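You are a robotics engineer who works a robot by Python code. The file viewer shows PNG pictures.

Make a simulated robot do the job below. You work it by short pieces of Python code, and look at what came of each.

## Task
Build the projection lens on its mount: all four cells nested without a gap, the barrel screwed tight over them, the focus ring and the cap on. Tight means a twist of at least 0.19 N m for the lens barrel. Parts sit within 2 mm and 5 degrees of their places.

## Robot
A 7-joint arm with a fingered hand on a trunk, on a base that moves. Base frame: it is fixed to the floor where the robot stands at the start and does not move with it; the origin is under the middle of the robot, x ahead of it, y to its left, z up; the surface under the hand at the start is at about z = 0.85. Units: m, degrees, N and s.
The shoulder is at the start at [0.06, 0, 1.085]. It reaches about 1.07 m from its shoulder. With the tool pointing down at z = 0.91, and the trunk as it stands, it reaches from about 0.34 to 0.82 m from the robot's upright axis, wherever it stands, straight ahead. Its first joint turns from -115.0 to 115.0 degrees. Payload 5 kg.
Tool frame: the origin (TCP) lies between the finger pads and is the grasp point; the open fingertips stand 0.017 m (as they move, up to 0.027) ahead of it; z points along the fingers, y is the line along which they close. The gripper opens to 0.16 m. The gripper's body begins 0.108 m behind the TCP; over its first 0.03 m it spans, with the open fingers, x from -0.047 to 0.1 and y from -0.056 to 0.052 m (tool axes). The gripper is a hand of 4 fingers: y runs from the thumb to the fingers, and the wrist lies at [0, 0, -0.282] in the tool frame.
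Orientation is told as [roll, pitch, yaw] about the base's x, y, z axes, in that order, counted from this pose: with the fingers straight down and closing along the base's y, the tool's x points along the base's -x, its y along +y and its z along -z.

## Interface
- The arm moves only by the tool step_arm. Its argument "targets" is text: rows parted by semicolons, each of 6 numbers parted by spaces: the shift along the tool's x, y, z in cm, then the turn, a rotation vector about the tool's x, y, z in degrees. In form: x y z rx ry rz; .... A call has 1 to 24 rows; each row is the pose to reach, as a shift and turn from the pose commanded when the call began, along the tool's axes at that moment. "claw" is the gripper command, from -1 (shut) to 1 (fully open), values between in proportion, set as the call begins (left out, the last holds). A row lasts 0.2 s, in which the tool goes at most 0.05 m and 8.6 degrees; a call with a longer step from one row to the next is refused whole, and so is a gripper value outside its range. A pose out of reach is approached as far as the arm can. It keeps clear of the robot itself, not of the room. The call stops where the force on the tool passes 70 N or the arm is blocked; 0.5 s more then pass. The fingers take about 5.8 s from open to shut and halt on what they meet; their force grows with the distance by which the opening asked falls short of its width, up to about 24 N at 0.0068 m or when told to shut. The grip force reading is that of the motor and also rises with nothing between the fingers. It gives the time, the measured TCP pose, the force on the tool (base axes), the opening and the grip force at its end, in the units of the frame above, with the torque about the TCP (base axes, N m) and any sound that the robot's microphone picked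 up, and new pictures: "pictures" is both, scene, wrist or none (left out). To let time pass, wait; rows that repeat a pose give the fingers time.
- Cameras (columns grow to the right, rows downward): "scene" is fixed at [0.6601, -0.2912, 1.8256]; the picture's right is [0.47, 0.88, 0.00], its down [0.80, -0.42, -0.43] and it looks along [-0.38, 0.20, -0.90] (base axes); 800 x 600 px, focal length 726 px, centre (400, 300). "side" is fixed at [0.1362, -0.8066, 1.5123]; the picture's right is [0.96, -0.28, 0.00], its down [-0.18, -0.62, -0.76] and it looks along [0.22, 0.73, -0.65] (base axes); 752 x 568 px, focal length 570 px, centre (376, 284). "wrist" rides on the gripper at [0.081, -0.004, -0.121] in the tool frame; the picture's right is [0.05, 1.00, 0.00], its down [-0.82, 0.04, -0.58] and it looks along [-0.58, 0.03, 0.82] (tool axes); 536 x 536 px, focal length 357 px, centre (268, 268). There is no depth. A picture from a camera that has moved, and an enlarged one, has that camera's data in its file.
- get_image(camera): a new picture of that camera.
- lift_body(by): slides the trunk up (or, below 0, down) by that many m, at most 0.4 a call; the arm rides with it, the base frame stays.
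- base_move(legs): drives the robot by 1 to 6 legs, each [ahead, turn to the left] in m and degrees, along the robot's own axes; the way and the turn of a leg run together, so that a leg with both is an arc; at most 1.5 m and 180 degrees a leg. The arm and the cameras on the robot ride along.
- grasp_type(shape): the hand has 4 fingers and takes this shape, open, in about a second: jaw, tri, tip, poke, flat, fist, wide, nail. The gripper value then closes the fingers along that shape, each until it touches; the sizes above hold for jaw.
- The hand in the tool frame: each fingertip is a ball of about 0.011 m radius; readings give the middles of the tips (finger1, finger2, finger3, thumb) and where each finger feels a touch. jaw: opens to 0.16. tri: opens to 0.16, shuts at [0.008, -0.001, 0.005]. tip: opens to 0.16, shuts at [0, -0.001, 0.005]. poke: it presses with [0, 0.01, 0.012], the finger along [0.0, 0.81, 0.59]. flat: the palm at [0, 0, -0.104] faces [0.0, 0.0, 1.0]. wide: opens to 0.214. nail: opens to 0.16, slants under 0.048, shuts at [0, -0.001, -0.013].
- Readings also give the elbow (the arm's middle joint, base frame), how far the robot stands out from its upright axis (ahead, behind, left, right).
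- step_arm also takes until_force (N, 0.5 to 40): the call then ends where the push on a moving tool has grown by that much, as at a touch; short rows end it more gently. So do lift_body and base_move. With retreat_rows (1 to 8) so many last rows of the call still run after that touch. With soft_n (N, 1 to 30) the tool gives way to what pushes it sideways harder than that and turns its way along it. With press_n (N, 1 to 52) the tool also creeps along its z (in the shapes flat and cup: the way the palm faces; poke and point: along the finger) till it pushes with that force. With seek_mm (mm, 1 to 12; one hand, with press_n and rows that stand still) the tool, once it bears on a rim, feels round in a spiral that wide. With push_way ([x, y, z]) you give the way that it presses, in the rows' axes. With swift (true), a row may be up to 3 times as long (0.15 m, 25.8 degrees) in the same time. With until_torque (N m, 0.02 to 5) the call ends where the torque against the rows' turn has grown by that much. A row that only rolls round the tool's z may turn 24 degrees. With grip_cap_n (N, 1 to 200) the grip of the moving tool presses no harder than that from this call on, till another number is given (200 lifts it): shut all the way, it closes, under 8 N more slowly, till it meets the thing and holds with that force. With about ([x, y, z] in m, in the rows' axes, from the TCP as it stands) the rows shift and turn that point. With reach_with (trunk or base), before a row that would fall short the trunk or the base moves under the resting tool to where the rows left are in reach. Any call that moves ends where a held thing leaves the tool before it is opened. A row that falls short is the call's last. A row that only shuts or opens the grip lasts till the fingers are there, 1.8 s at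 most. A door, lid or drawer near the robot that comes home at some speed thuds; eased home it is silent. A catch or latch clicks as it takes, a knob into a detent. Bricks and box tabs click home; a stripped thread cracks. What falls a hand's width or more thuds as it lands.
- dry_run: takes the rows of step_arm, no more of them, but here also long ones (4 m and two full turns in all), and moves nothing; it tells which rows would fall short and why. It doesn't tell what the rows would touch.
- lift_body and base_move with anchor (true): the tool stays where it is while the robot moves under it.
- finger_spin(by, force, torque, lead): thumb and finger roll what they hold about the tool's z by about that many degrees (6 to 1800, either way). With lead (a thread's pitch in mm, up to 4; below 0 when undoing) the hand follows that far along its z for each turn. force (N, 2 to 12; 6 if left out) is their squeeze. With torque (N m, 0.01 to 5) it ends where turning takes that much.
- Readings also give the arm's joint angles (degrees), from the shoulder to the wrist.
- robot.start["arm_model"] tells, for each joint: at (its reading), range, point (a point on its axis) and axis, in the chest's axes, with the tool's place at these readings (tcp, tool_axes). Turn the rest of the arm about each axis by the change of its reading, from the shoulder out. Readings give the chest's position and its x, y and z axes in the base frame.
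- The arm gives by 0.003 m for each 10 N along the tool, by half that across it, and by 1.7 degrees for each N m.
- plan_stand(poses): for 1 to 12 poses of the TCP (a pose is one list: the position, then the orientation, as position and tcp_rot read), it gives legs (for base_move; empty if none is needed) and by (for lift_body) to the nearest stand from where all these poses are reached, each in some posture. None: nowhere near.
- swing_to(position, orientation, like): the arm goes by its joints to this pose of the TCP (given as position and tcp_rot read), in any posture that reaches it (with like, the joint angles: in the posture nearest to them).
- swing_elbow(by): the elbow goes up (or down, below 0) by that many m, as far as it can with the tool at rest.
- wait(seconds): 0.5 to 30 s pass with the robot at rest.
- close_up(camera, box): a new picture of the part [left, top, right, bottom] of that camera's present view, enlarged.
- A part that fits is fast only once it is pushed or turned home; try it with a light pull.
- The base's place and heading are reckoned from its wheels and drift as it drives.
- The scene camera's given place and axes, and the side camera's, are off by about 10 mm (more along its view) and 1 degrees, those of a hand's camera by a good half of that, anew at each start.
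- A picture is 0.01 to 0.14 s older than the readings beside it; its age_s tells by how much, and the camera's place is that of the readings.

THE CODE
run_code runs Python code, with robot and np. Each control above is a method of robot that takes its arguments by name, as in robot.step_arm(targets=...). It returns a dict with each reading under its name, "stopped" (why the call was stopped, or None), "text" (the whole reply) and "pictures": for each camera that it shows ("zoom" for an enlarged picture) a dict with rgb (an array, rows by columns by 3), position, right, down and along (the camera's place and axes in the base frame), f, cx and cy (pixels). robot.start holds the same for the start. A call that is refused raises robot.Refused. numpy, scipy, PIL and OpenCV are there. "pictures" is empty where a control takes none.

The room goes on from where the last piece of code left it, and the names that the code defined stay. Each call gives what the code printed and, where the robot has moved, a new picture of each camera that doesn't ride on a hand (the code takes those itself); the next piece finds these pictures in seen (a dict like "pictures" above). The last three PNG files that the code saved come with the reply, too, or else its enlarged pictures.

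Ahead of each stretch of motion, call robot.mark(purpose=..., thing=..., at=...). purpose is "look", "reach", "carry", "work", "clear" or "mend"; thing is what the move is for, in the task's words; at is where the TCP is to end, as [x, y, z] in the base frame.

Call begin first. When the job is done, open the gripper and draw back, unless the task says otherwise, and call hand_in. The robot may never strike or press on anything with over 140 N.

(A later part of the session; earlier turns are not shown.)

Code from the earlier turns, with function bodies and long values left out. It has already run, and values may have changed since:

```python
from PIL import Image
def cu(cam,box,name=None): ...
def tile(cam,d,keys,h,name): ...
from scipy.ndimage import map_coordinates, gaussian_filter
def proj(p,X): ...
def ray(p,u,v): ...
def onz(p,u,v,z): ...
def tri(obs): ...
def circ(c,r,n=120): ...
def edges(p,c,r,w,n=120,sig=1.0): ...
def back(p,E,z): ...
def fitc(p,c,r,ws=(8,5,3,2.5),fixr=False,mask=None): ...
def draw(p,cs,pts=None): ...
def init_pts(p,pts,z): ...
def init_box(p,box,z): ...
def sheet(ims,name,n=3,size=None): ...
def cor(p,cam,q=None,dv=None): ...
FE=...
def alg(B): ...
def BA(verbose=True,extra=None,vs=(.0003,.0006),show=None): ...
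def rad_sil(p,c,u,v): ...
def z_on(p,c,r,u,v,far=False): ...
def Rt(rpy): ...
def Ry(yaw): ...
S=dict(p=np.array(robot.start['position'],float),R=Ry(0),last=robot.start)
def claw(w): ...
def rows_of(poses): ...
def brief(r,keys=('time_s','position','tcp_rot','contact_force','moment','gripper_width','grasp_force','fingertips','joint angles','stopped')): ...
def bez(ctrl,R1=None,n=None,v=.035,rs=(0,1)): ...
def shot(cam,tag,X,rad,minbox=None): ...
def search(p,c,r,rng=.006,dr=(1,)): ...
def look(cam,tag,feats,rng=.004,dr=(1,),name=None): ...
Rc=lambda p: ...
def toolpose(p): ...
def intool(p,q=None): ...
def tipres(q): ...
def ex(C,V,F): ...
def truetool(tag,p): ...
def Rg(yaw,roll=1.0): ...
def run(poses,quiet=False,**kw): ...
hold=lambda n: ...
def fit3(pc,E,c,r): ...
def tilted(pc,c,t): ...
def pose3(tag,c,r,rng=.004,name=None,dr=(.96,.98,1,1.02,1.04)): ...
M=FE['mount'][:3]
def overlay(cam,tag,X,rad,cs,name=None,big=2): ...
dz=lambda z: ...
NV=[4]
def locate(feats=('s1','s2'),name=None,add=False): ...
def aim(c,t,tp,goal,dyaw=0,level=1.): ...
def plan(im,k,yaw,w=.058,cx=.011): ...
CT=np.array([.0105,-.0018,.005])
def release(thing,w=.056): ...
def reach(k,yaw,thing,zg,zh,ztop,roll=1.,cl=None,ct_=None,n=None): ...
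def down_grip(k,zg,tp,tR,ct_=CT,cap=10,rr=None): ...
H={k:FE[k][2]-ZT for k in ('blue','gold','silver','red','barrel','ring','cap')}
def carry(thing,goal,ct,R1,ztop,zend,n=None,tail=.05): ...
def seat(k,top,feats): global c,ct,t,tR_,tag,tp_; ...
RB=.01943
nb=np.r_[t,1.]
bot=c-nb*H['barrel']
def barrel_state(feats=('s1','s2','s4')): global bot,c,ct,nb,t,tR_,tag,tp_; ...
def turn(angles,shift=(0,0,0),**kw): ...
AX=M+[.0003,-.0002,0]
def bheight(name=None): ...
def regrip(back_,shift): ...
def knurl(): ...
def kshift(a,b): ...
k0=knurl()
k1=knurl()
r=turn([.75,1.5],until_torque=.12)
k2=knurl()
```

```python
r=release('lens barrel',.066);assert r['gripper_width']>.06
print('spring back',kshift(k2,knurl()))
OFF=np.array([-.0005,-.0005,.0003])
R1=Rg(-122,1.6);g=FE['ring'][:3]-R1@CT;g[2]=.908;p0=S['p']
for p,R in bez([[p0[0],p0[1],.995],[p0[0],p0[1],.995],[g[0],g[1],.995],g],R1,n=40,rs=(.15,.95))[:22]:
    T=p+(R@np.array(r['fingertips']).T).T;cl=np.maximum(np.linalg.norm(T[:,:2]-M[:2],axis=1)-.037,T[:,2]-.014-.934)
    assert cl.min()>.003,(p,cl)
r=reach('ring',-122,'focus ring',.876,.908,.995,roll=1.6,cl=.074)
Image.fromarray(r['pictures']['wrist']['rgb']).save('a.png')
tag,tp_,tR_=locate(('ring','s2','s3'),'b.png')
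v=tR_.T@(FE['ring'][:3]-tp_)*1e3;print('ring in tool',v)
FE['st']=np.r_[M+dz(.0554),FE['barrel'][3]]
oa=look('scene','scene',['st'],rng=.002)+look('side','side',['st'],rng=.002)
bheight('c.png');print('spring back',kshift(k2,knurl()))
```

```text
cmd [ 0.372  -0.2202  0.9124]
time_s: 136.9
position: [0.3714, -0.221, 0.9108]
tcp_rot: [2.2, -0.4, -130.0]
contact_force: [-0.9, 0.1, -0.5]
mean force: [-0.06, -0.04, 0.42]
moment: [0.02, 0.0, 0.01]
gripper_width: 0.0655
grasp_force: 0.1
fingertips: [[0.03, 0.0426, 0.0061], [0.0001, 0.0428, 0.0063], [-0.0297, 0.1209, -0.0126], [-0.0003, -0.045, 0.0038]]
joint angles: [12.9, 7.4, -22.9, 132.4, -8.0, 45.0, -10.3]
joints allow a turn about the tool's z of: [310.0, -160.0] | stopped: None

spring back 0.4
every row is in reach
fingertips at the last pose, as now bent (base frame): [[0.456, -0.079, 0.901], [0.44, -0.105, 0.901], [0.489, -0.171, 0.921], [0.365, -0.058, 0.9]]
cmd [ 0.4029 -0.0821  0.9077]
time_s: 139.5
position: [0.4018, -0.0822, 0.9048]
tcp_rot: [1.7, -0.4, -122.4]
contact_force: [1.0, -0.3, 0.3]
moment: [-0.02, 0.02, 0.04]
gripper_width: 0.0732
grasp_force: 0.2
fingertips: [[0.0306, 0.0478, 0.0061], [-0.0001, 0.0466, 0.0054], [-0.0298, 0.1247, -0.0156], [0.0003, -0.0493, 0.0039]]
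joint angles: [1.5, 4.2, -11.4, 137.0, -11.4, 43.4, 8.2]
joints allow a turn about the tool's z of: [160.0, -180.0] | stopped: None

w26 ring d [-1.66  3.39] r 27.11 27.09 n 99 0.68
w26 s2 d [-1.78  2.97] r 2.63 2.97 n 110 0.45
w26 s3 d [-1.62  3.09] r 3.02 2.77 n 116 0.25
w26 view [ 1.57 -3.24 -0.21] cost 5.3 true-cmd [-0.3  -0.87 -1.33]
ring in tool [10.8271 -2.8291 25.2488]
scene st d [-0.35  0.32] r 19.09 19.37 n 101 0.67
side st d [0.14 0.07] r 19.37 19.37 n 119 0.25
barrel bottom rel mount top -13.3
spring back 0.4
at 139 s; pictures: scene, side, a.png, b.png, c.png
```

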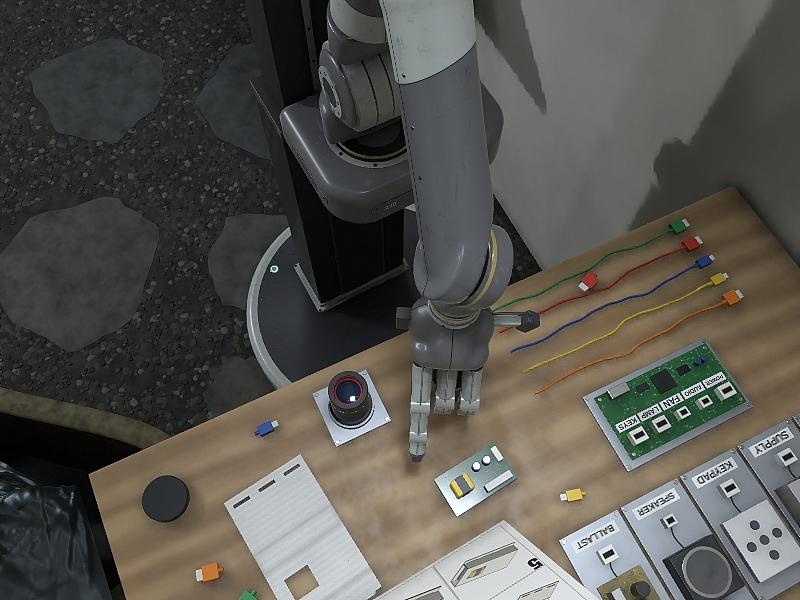

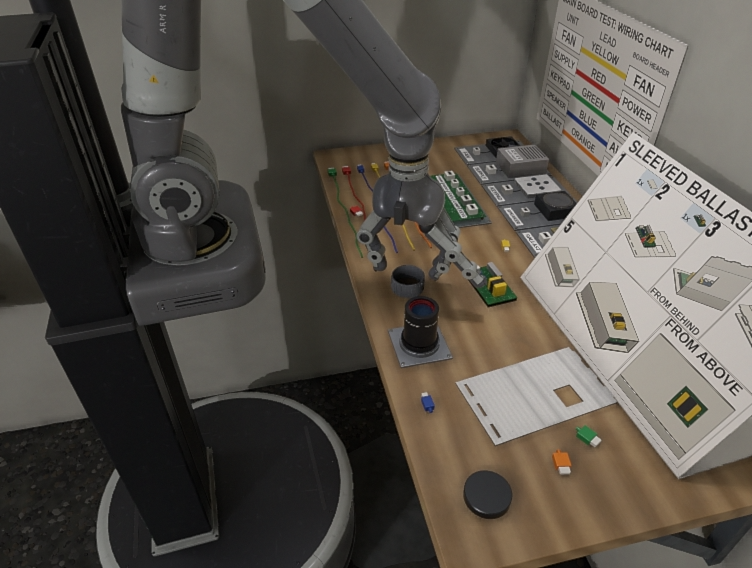

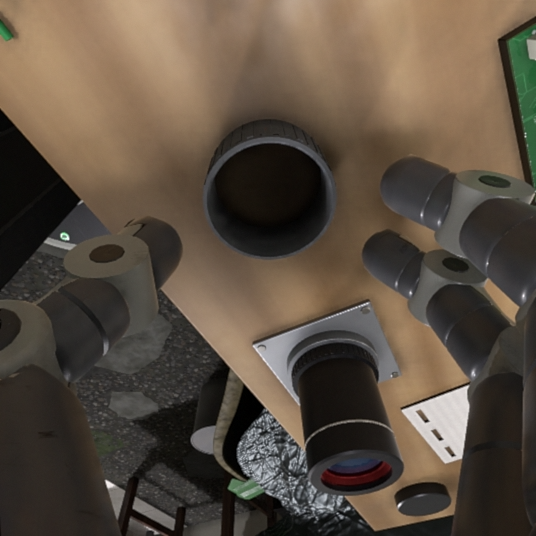

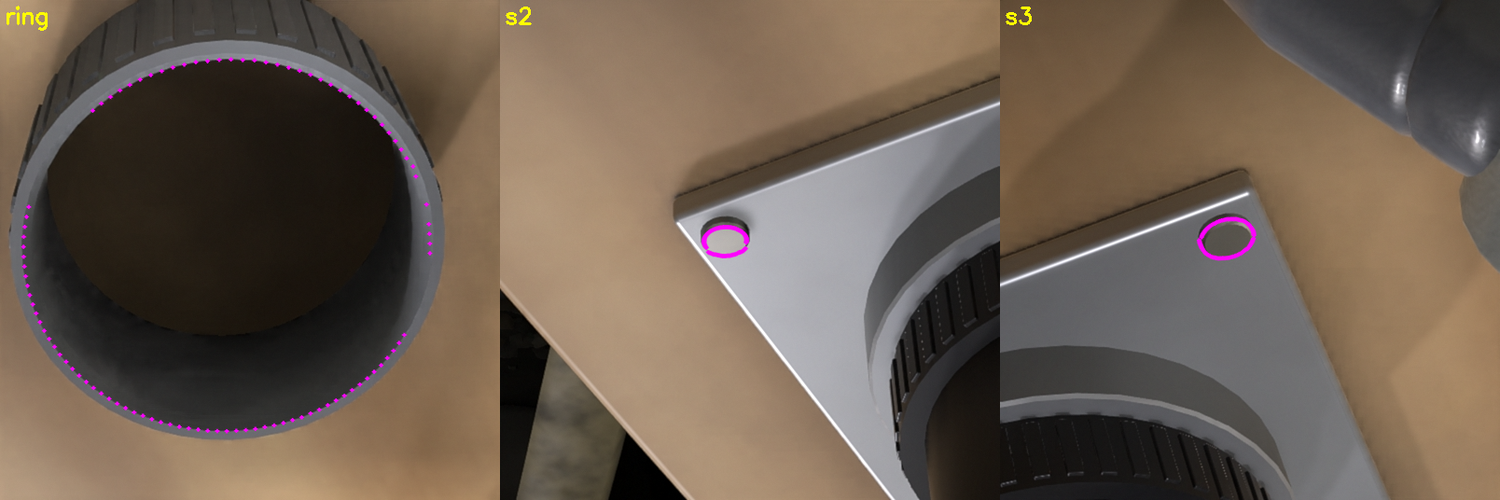

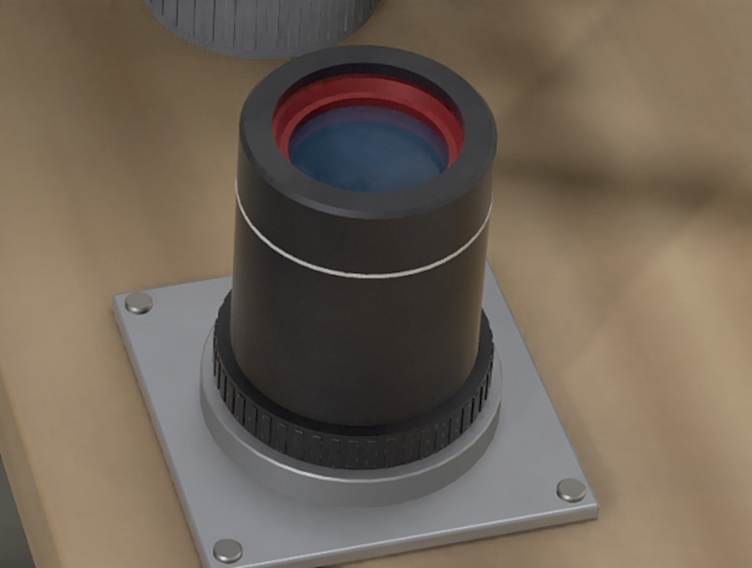

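```python
p=shot('wrist',tag,FE['ring'][:3],.034);pc=cor(p,tag)
c_,RR,E,n,s_=fitc(pc,FE['ring'][:3],.0288,ws=(4,3,2.5));print(c_,RR,n,s_,fit3(pc,E,c_,RR));Image.fromarray(draw(p,[],E)).save('c.png')
g=c_-tR_@np.array([.011,-.0012,.005]);g[2]=.8765
p1=S['p']+g-tp_
r=run(bez([np.r_[p1[:2],.895],p1],n=4),quiet=True)
r=run(hold(2),claw=-1,grip_cap_n=14,pictures='wrist')
Image.fromarray(r['pictures']['wrist']['rgb']).save('a.png')
tag,tp_,tR_=locate(('s2','s3'))
c,t,ct=pose3(tag,FE['ring'][:3],RR,name='b.png',dr=(.985,1,1.015))
```

```text
[ 0.4068 -0.0722  0.881 ] 0.028960629028420587 119 0.21442856851691872 (array([ 0.4068, -0.0722,  0.881 ]), array([-0.0003, -0.0008]), np.float64(0.027353698482125162))
cmd [ 0.4021 -0.0812  0.8778]
time_s: 142.8
position: [0.4023, -0.0805, 0.8767]
tcp_rot: [1.8, -0.3, -122.3]
contact_force: [-1.2, -0.4, 0.3]
mean force: [-0.04, 0.26, 0.24]
moment: [0.03, 0.0, 0.0]
gripper_width: 0.0492
grasp_force: 14.4
fingertips: [[0.0293, 0.0316, 0.0058], [0.0001, 0.036, 0.0064], [-0.0298, 0.106, -0.0011], [-0.0002, -0.0382, 0.004]]
touch: [[0.0269, 0.0248, 0.0057], [0.0033, 0.0287, 0.0058], -, [0.0038, -0.0291, 0.0034]]
joint angles: [1.8, 8.1, -11.2, 138.1, -8.4, 37.6, 8.7]
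joints allow a turn about the tool's z of: [280.0, -190.0] | stopped: None

w27 s2 d [0.77 3.33] r 2.61 2.97 n 120 0.28
w27 s3 d [0.62 3.44] r 3.02 2.77 n 119 0.38
w27 view [-0.34 -2.3   0.81] cost 3.0 true-cmd [ 0.91 -0.51  0.54]
w27 centre [408.03 -71.83 881.81] tilt(deg, toward x,y) [-0.2  -0.77] in tool [11.02 -0.91 -3.52] n 196 rms 0.052
at 143 s; pictures: scene, side, c.png, a.png, b.png
```

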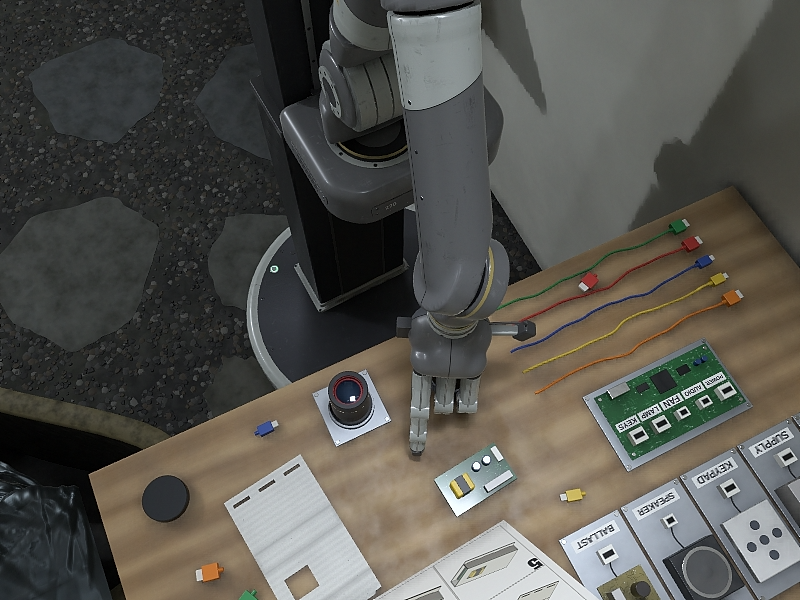

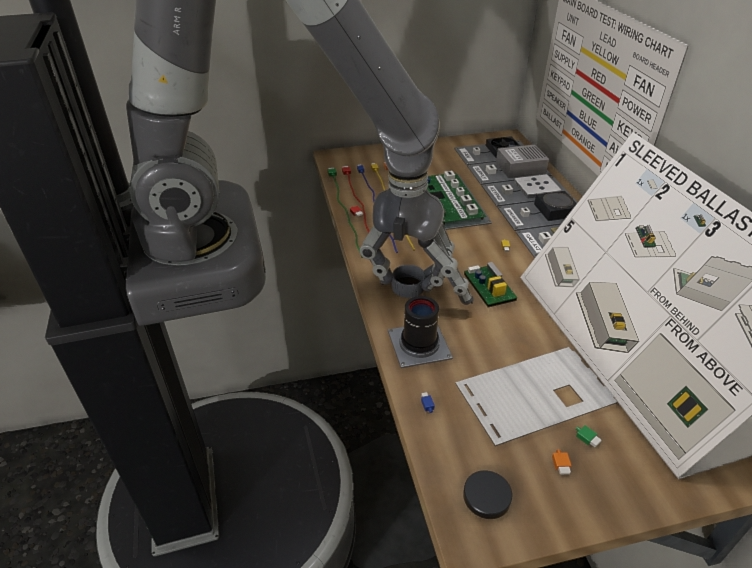

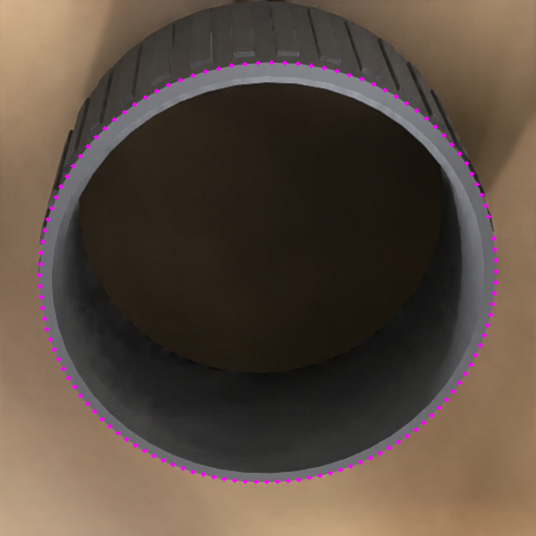

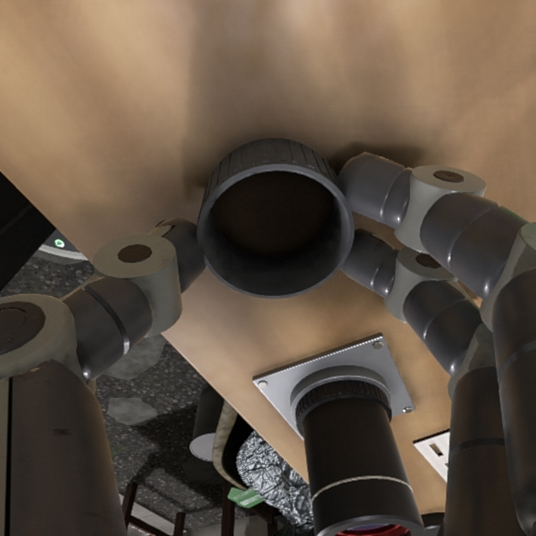

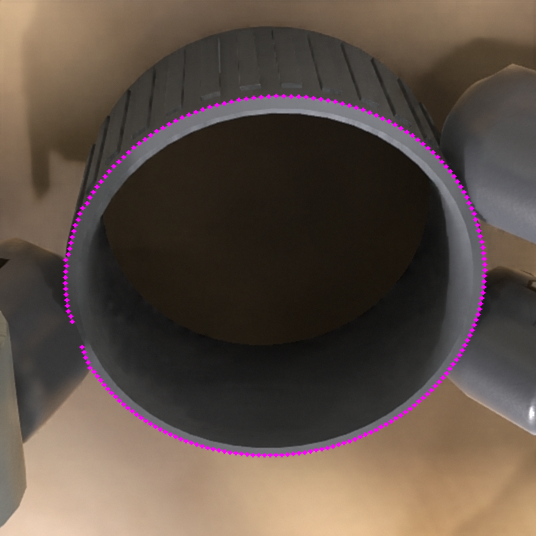

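```python
BT=M+[.0001,0,.0554];R1=Rt([2.0,-.6,-122]);OFF=np.array([-.0003,-.0003,.0008])
goal=BT+dz(H['ring']+.008);g=goal-R1@ct;p0=S['p'];zt=1.02
for p,R in bez([[p0[0],p0[1],zt-.02],[p0[0],p0[1],zt],[g[0],g[1],zt],g+dz(.03),g],R1,n=60):
    q=p+R@ct;assert np.linalg.norm((q-BT)[:2])>.085 or q[2]-H['ring']>BT[2]+.007
r=carry('focus ring',goal,ct,R1,zt,-.068,tail=.03)
def ring_state(feats=('s2','s3','s4')):
    global tag,tp_,tR_,c,t,ct,bot,nb
    tag,tp_,tR_=locate(feats,'a.png')
    c,t,ct=pose3(tag,tp_+tR_@ct,RR,rng=.002,dr=(.99,1,1.01));nb=np.r_[t,1.];bot=c-nb*H['ring'];print('rel barrel top: top',((c-BT)*1e3).round(2),'bottom',((bot-BT)*1e3).round(2))
ring_state()
cs=[(c,RR),(bot,RR),(BT,RB),(M-dz(.0137),.0316)]
overlay('side','side',BT,.05,cs,'b.png');overlay('wrist',tag,BT+dz(.01),.05,cs,'c.png');
```

```text
cmd [ 0.3746 -0.222   0.9654]
time_s: 145.7
position: [0.3745, -0.2223, 0.9645]
tcp_rot: [2.1, -0.7, -122.2]
contact_force: [-1.0, -0.9, -0.5]
moment: [-0.04, -0.03, -0.02]
gripper_width: 0.0492
grasp_force: 14.0
fingertips: [[0.0293, 0.0316, 0.0058], [0.0001, 0.036, 0.0064], [-0.0304, 0.0978, 0.0041], [-0.0002, -0.0382, 0.004]]
touch: [[0.0266, 0.0245, 0.0062], [0.0026, 0.0279, 0.0053], -, [0.0037, -0.0287, 0.0035]]
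joint angles: [11.6, 1.7, -23.4, 128.8, -14.5, 55.4, -17.7]
joints allow a turn about the tool's z of: [190.0, -150.0] | stopped: None

w28 s2 d [0.03 3.18] r 2.77 2.97 n 119 0.57
w28 s3 d [0.14 2.83] r 2.77 2.77 n 120 0.64
w28 s4 d [-1.13  3.97] r 2.61 2.8 n 64 0.81
w28 view [-0.09 -2.91 -0.08] cost 3.7 true-cmd [ 0.36 -1.32  0.04]
w28 centre [ 379.96 -213.42  968.84] tilt(deg, toward x,y) [-0.13 -0.48] in tool [11.03 -0.89 -3.52] n 192 rms 0.049
rel barrel top: top [ 0.73 -1.04 34.94] bottom [ 0.79 -0.81  7.25]
at 146 s; pictures: scene, side, a.png, b.png, c.png
```

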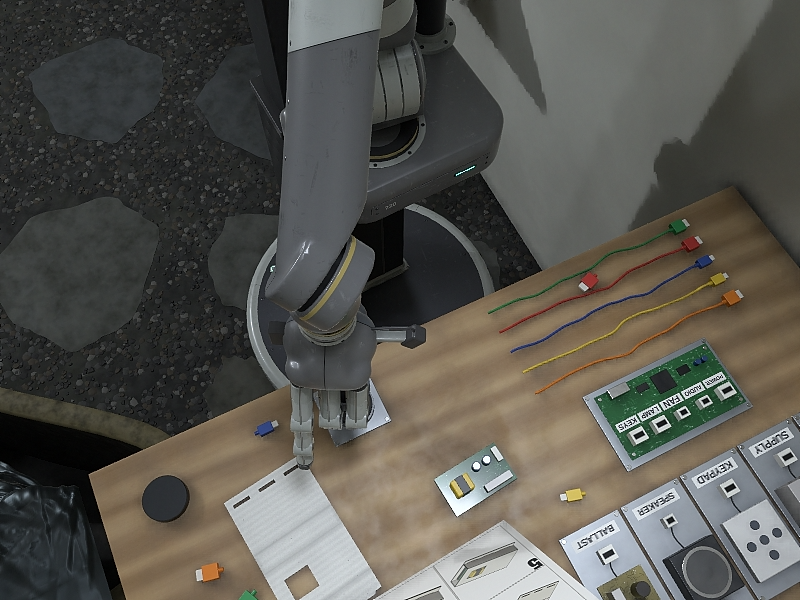

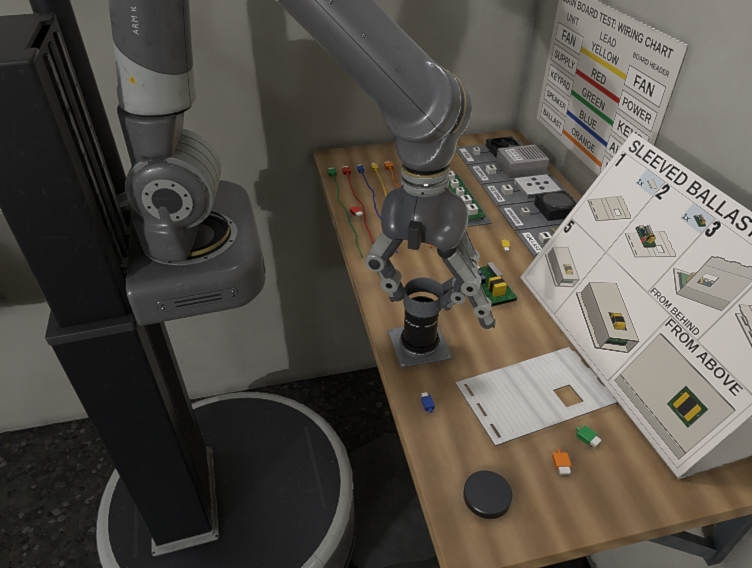

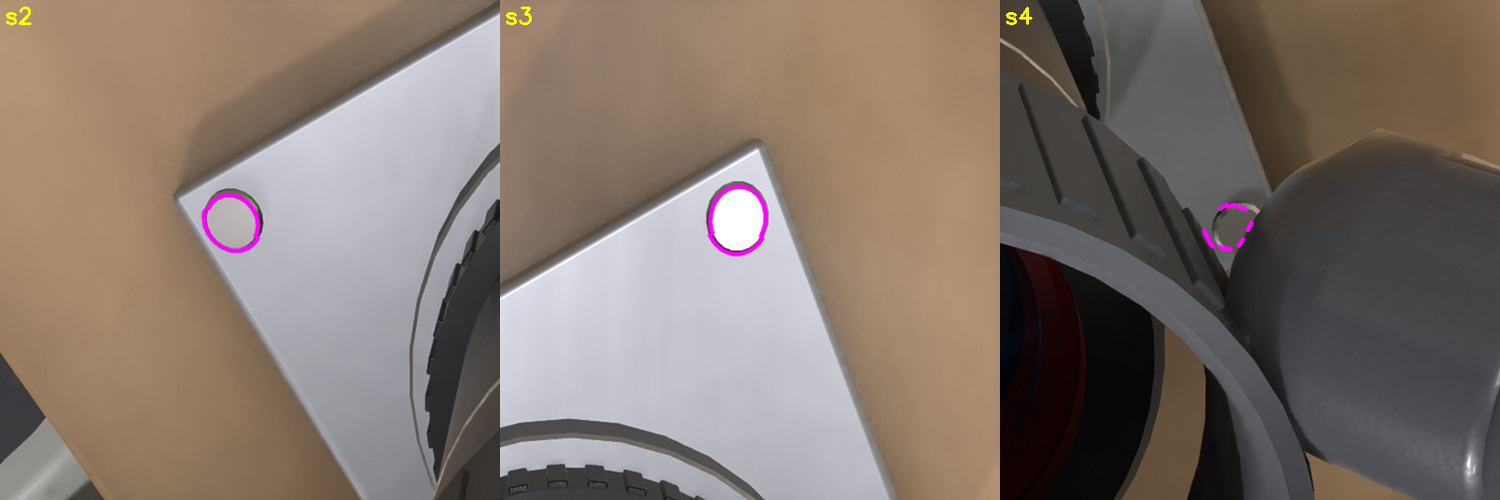

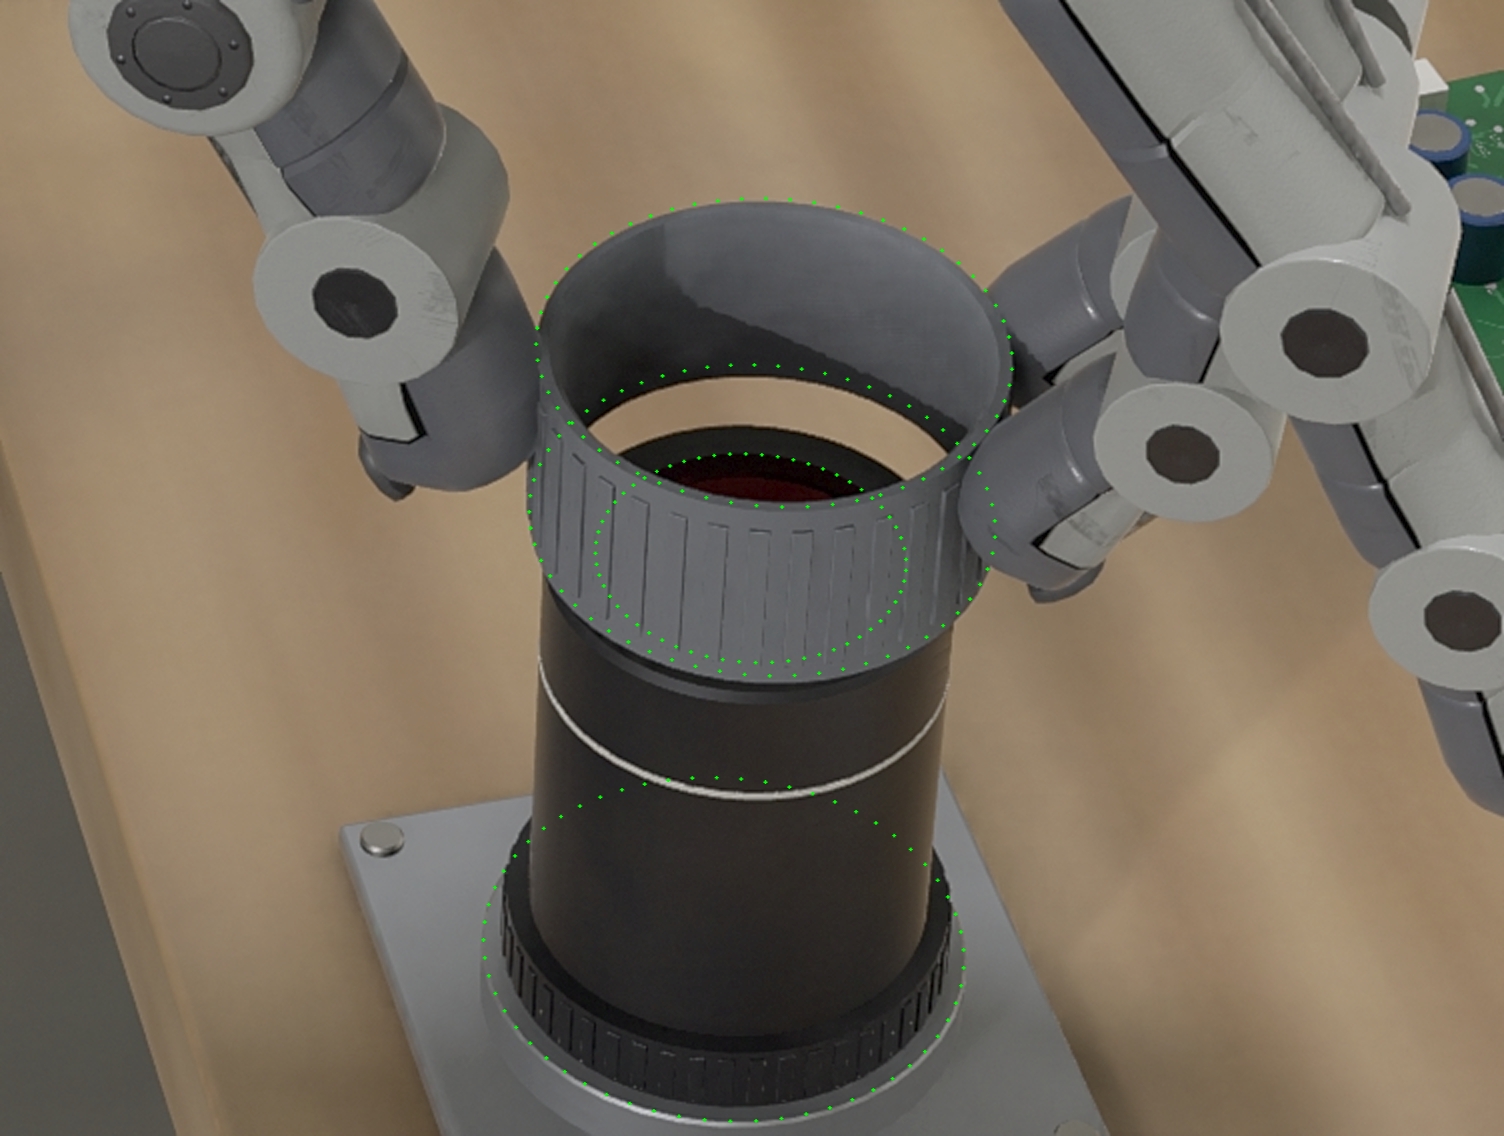

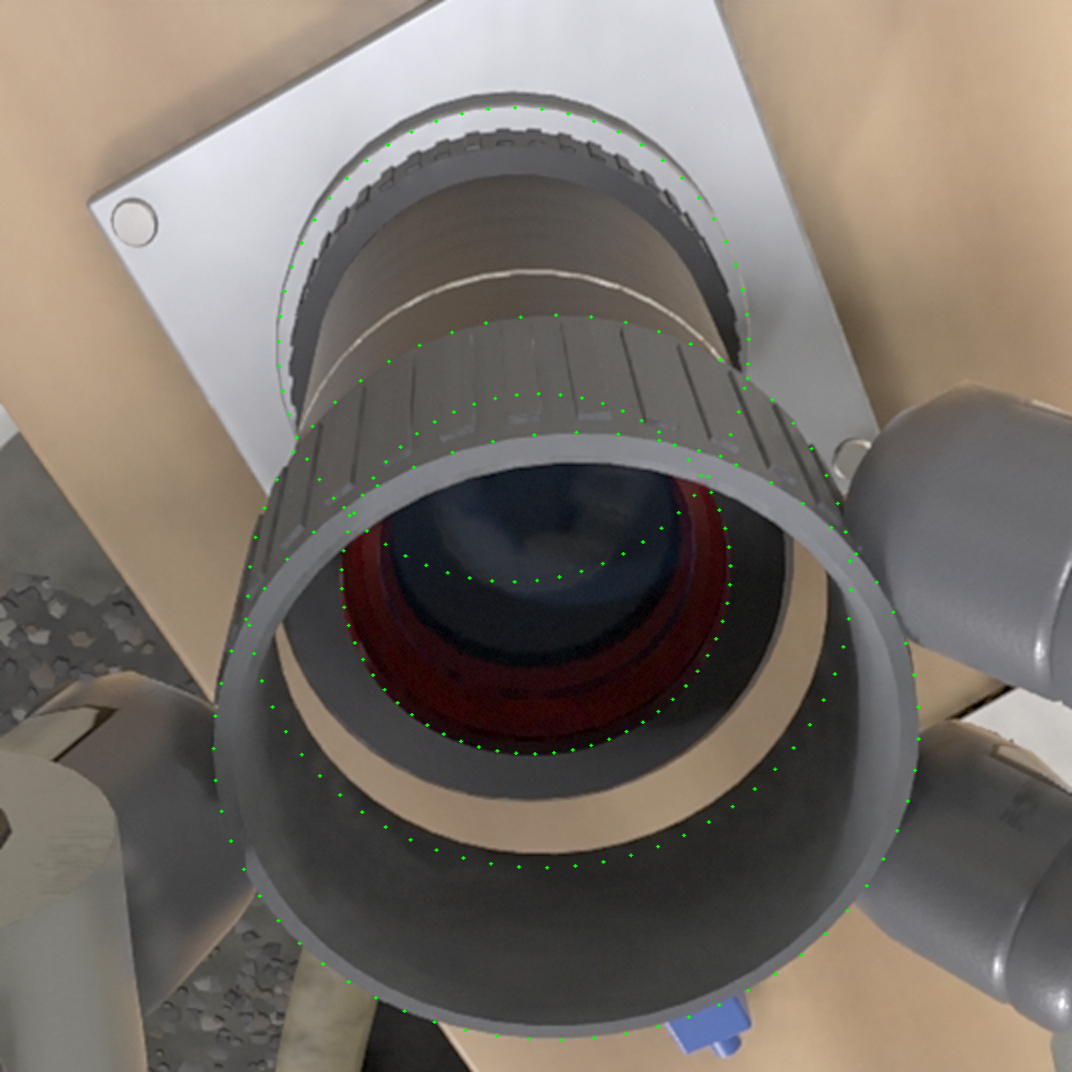

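```python
H['ring']=.0284
p1,R1=aim(c,t,tp_,BT+dz(H['ring']+.004),0,.7)
r=run([(p1-dz(z/1000),R1) for z in (0,2,4,6,9,13,18,23,28,33,38,43,48,53,57,60,62,63.5,65,66.5,68)],until_force=5.0)
ring_state(('s2','s3'))
overlay('side','side',M+dz(.02),.045,[(c,RR)],'b.png');overlay('wrist',tag,BT-dz(.02),.05,[(c,RR)],'c.png');
```

```text
(z resynced)
cmd [ 0.3738 -0.221   0.8995]
time_s: 150.3
position: [0.3742, -0.2214, 0.8995]
tcp_rot: [2.1, -1.2, -122.1]
contact_force: [-0.1, -0.5, 1.2]
moment: [0.01, -0.04, 0.01]
gripper_width: 0.0491
grasp_force: 13.8
fingertips: [[0.0293, 0.0316, 0.0058], [0.0001, 0.036, 0.0064], [-0.0304, 0.0978, 0.0041], [-0.0002, -0.0382, 0.004]]
touch: [[0.028, 0.0238, 0.0065], [0.0026, 0.0286, 0.0063], -, [0.004, -0.0283, 0.0042]]
joint angles: [12.9, 9.2, -22.7, 132.7, -6.8, 42.7, -17.5]
joints allow a turn about the tool's z of: [310.0, -160.0]
stopped in row 20: the force on the tool changed by as much as was asked; the commanded pose now lies on the row's line, as far along as the tool got | stopped: stopped in row 20: the force on the tool changed by as much as was asked; the commanded pose now lies on the row's line, as far along as the tool got

w29 s2 d [-0.54  1.87] r 3.13 2.97 n 117 0.77
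w29 s3 d [-0.79  1.54] r 2.63 2.77 n 120 0.11
w29 view [ 0.69 -1.57  0.35] cost 1.9 true-cmd [ 0.2  -1.87  0.51]
w29 centre [ 377.39 -216.54  898.51] tilt(deg, toward x,y) [1.83 2.22] in tool [ 7.17 -0.55  1.34] n 166 rms 0.141
rel barrel top: top [ -1.84  -4.16 -35.38] bottom [ -2.75  -5.27 -63.78]
at 150 s; pictures: scene, side, a.png, b.png, c.png
```

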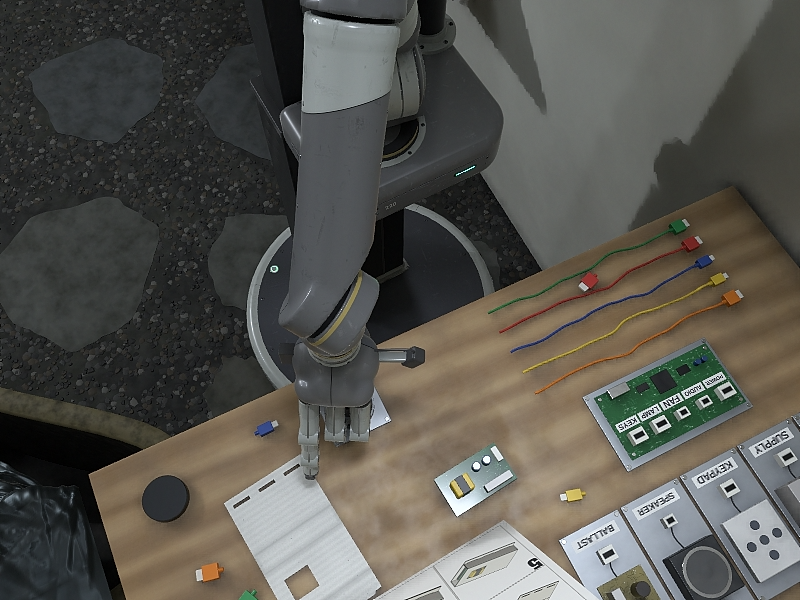

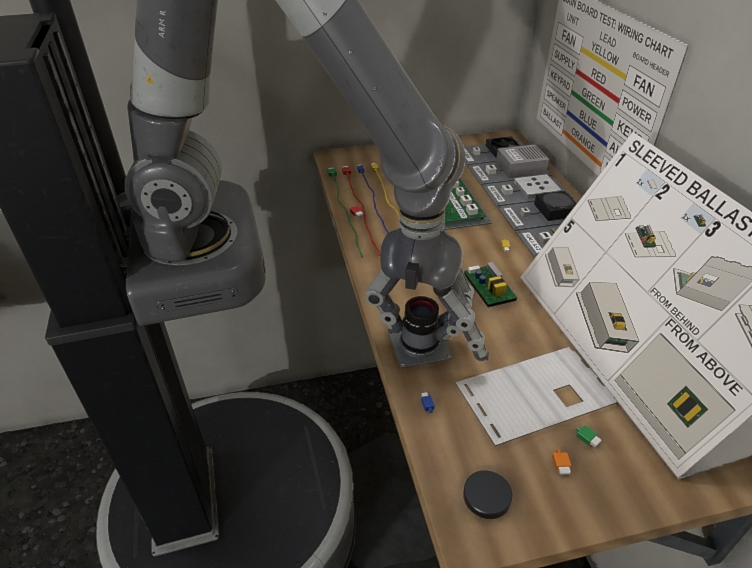

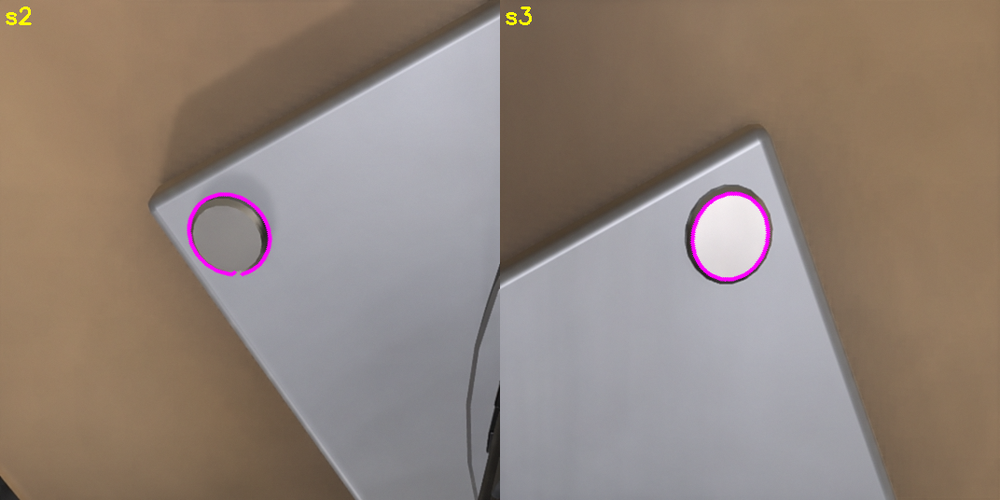

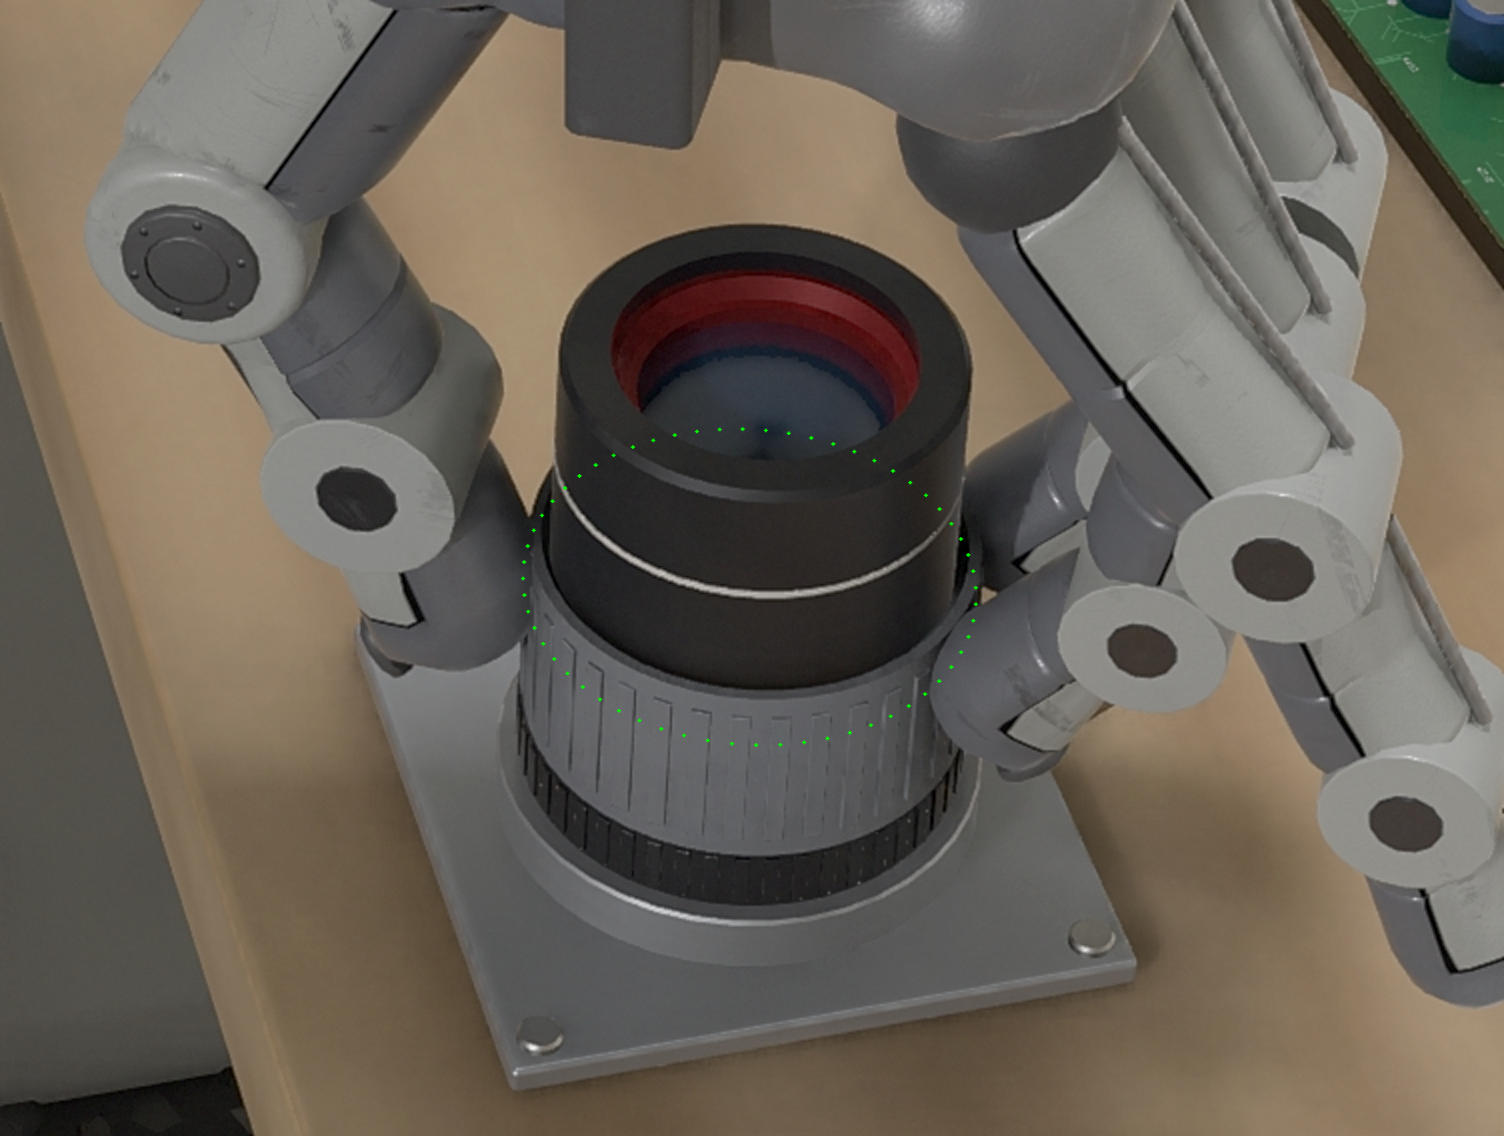

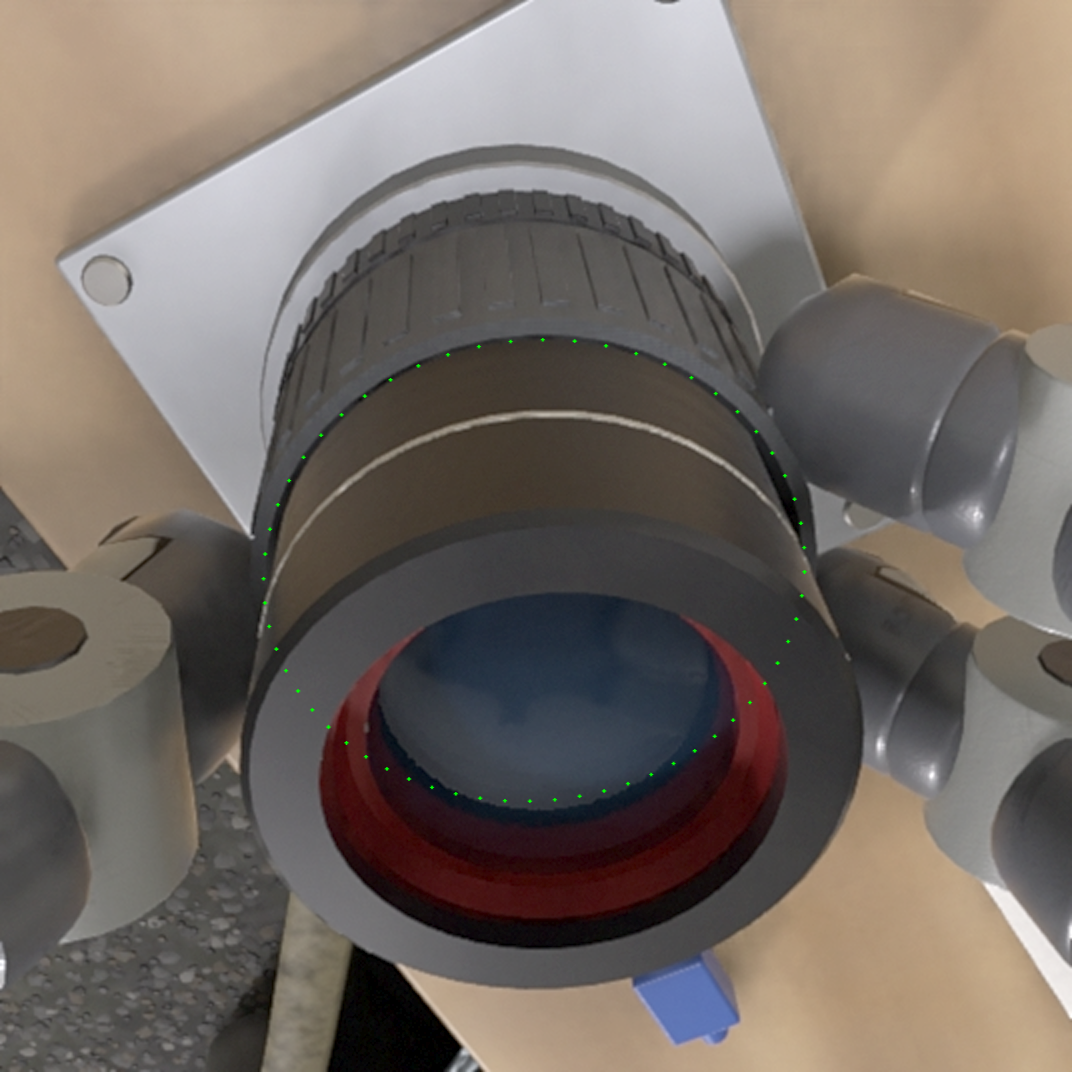

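```python
r=release('focus ring',.073);assert r['gripper_width']>.066
OFF=np.array([0,-.001,0])
R1=Rg(-122,.8);g=FE['cap'][:3]-R1@CT;g[2]=.895;p0=S['p']
for p,R in bez([[p0[0],p0[1],1.005],[p0[0],p0[1],1.005],[g[0],g[1],1.005],g],R1,n=60,rs=(.15,.95))[:32]:
    T=p+(R@np.array(r['fingertips']).T).T;cl=np.maximum(np.linalg.norm(T[:,:2]-M[:2],axis=1)-.037,T[:,2]-.014-.934)
    assert cl.min()>.003,(p,cl)
r=reach('cap',-122,'cap',.869,.895,1.005,roll=.8)
Image.fromarray(r['pictures']['wrist']['rgb']).save('a.png')
NV[0]+=1;tag='w%d'%NV[0]
p=shot('wrist',tag,FE['cap'][:3],.038);pc=cor(p,tag);Zcap=p
Image.fromarray((255*(p['rgb']/255.)**.6).astype(np.uint8)).resize((1072,1072),Image.BICUBIC).save('b.png')
overlay('side','side',M+dz(.02),.045,[(BT-dz(.0686-.0088-.0284),RR)],'c.png');
```

```text
cmd [ 0.3738 -0.221   0.8995]
time_s: 151.8
position: [0.3742, -0.2214, 0.8991]
tcp_rot: [2.1, -1.2, -122.1]
contact_force: [-0.5, 0.5, 0.8]
mean force: [-0.03, -0.02, 0.71]
moment: [0.0, -0.03, 0.03]
gripper_width: 0.0722
grasp_force: 0.0
fingertips: [[0.0297, 0.0469, 0.0059], [-0.0005, 0.0466, 0.0058], [-0.0299, 0.1188, -0.0092], [0.0006, -0.0492, 0.0043]]
joint angles: [12.8, 9.3, -22.7, 132.7, -6.8, 42.6, -17.4]
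joints allow a turn about the tool's z of: [310.0, -160.0] | stopped: None

every row is in reach
fingertips at the last pose, as now bent (base frame): [[0.424, -0.491, 0.889], [0.408, -0.516, 0.889], [0.453, -0.58, 0.907], [0.327, -0.465, 0.89]]
cmd [ 0.3679 -0.4912  0.895 ]
time_s: 155.5
position: [0.3694, -0.4926, 0.895]
tcp_rot: [1.3, 0.1, -122.0]
contact_force: [0.6, 0.2, 0.2]
moment: [0.01, -0.01, -0.01]
gripper_width: 0.0721
grasp_force: 0.1
fingertips: [[0.0297, 0.0469, 0.0059], [-0.0005, 0.0466, 0.0058], [-0.031, 0.125, -0.0148], [0.0006, -0.0492, 0.0043]]
joint angles: [39.0, 35.2, -25.7, 95.6, 2.6, 61.4, -56.7]
joints allow a turn about the tool's z of: [310.0, -150.0] | stopped: None
at 156 s; pictures: scene, side, a.png, b.png, c.png
```

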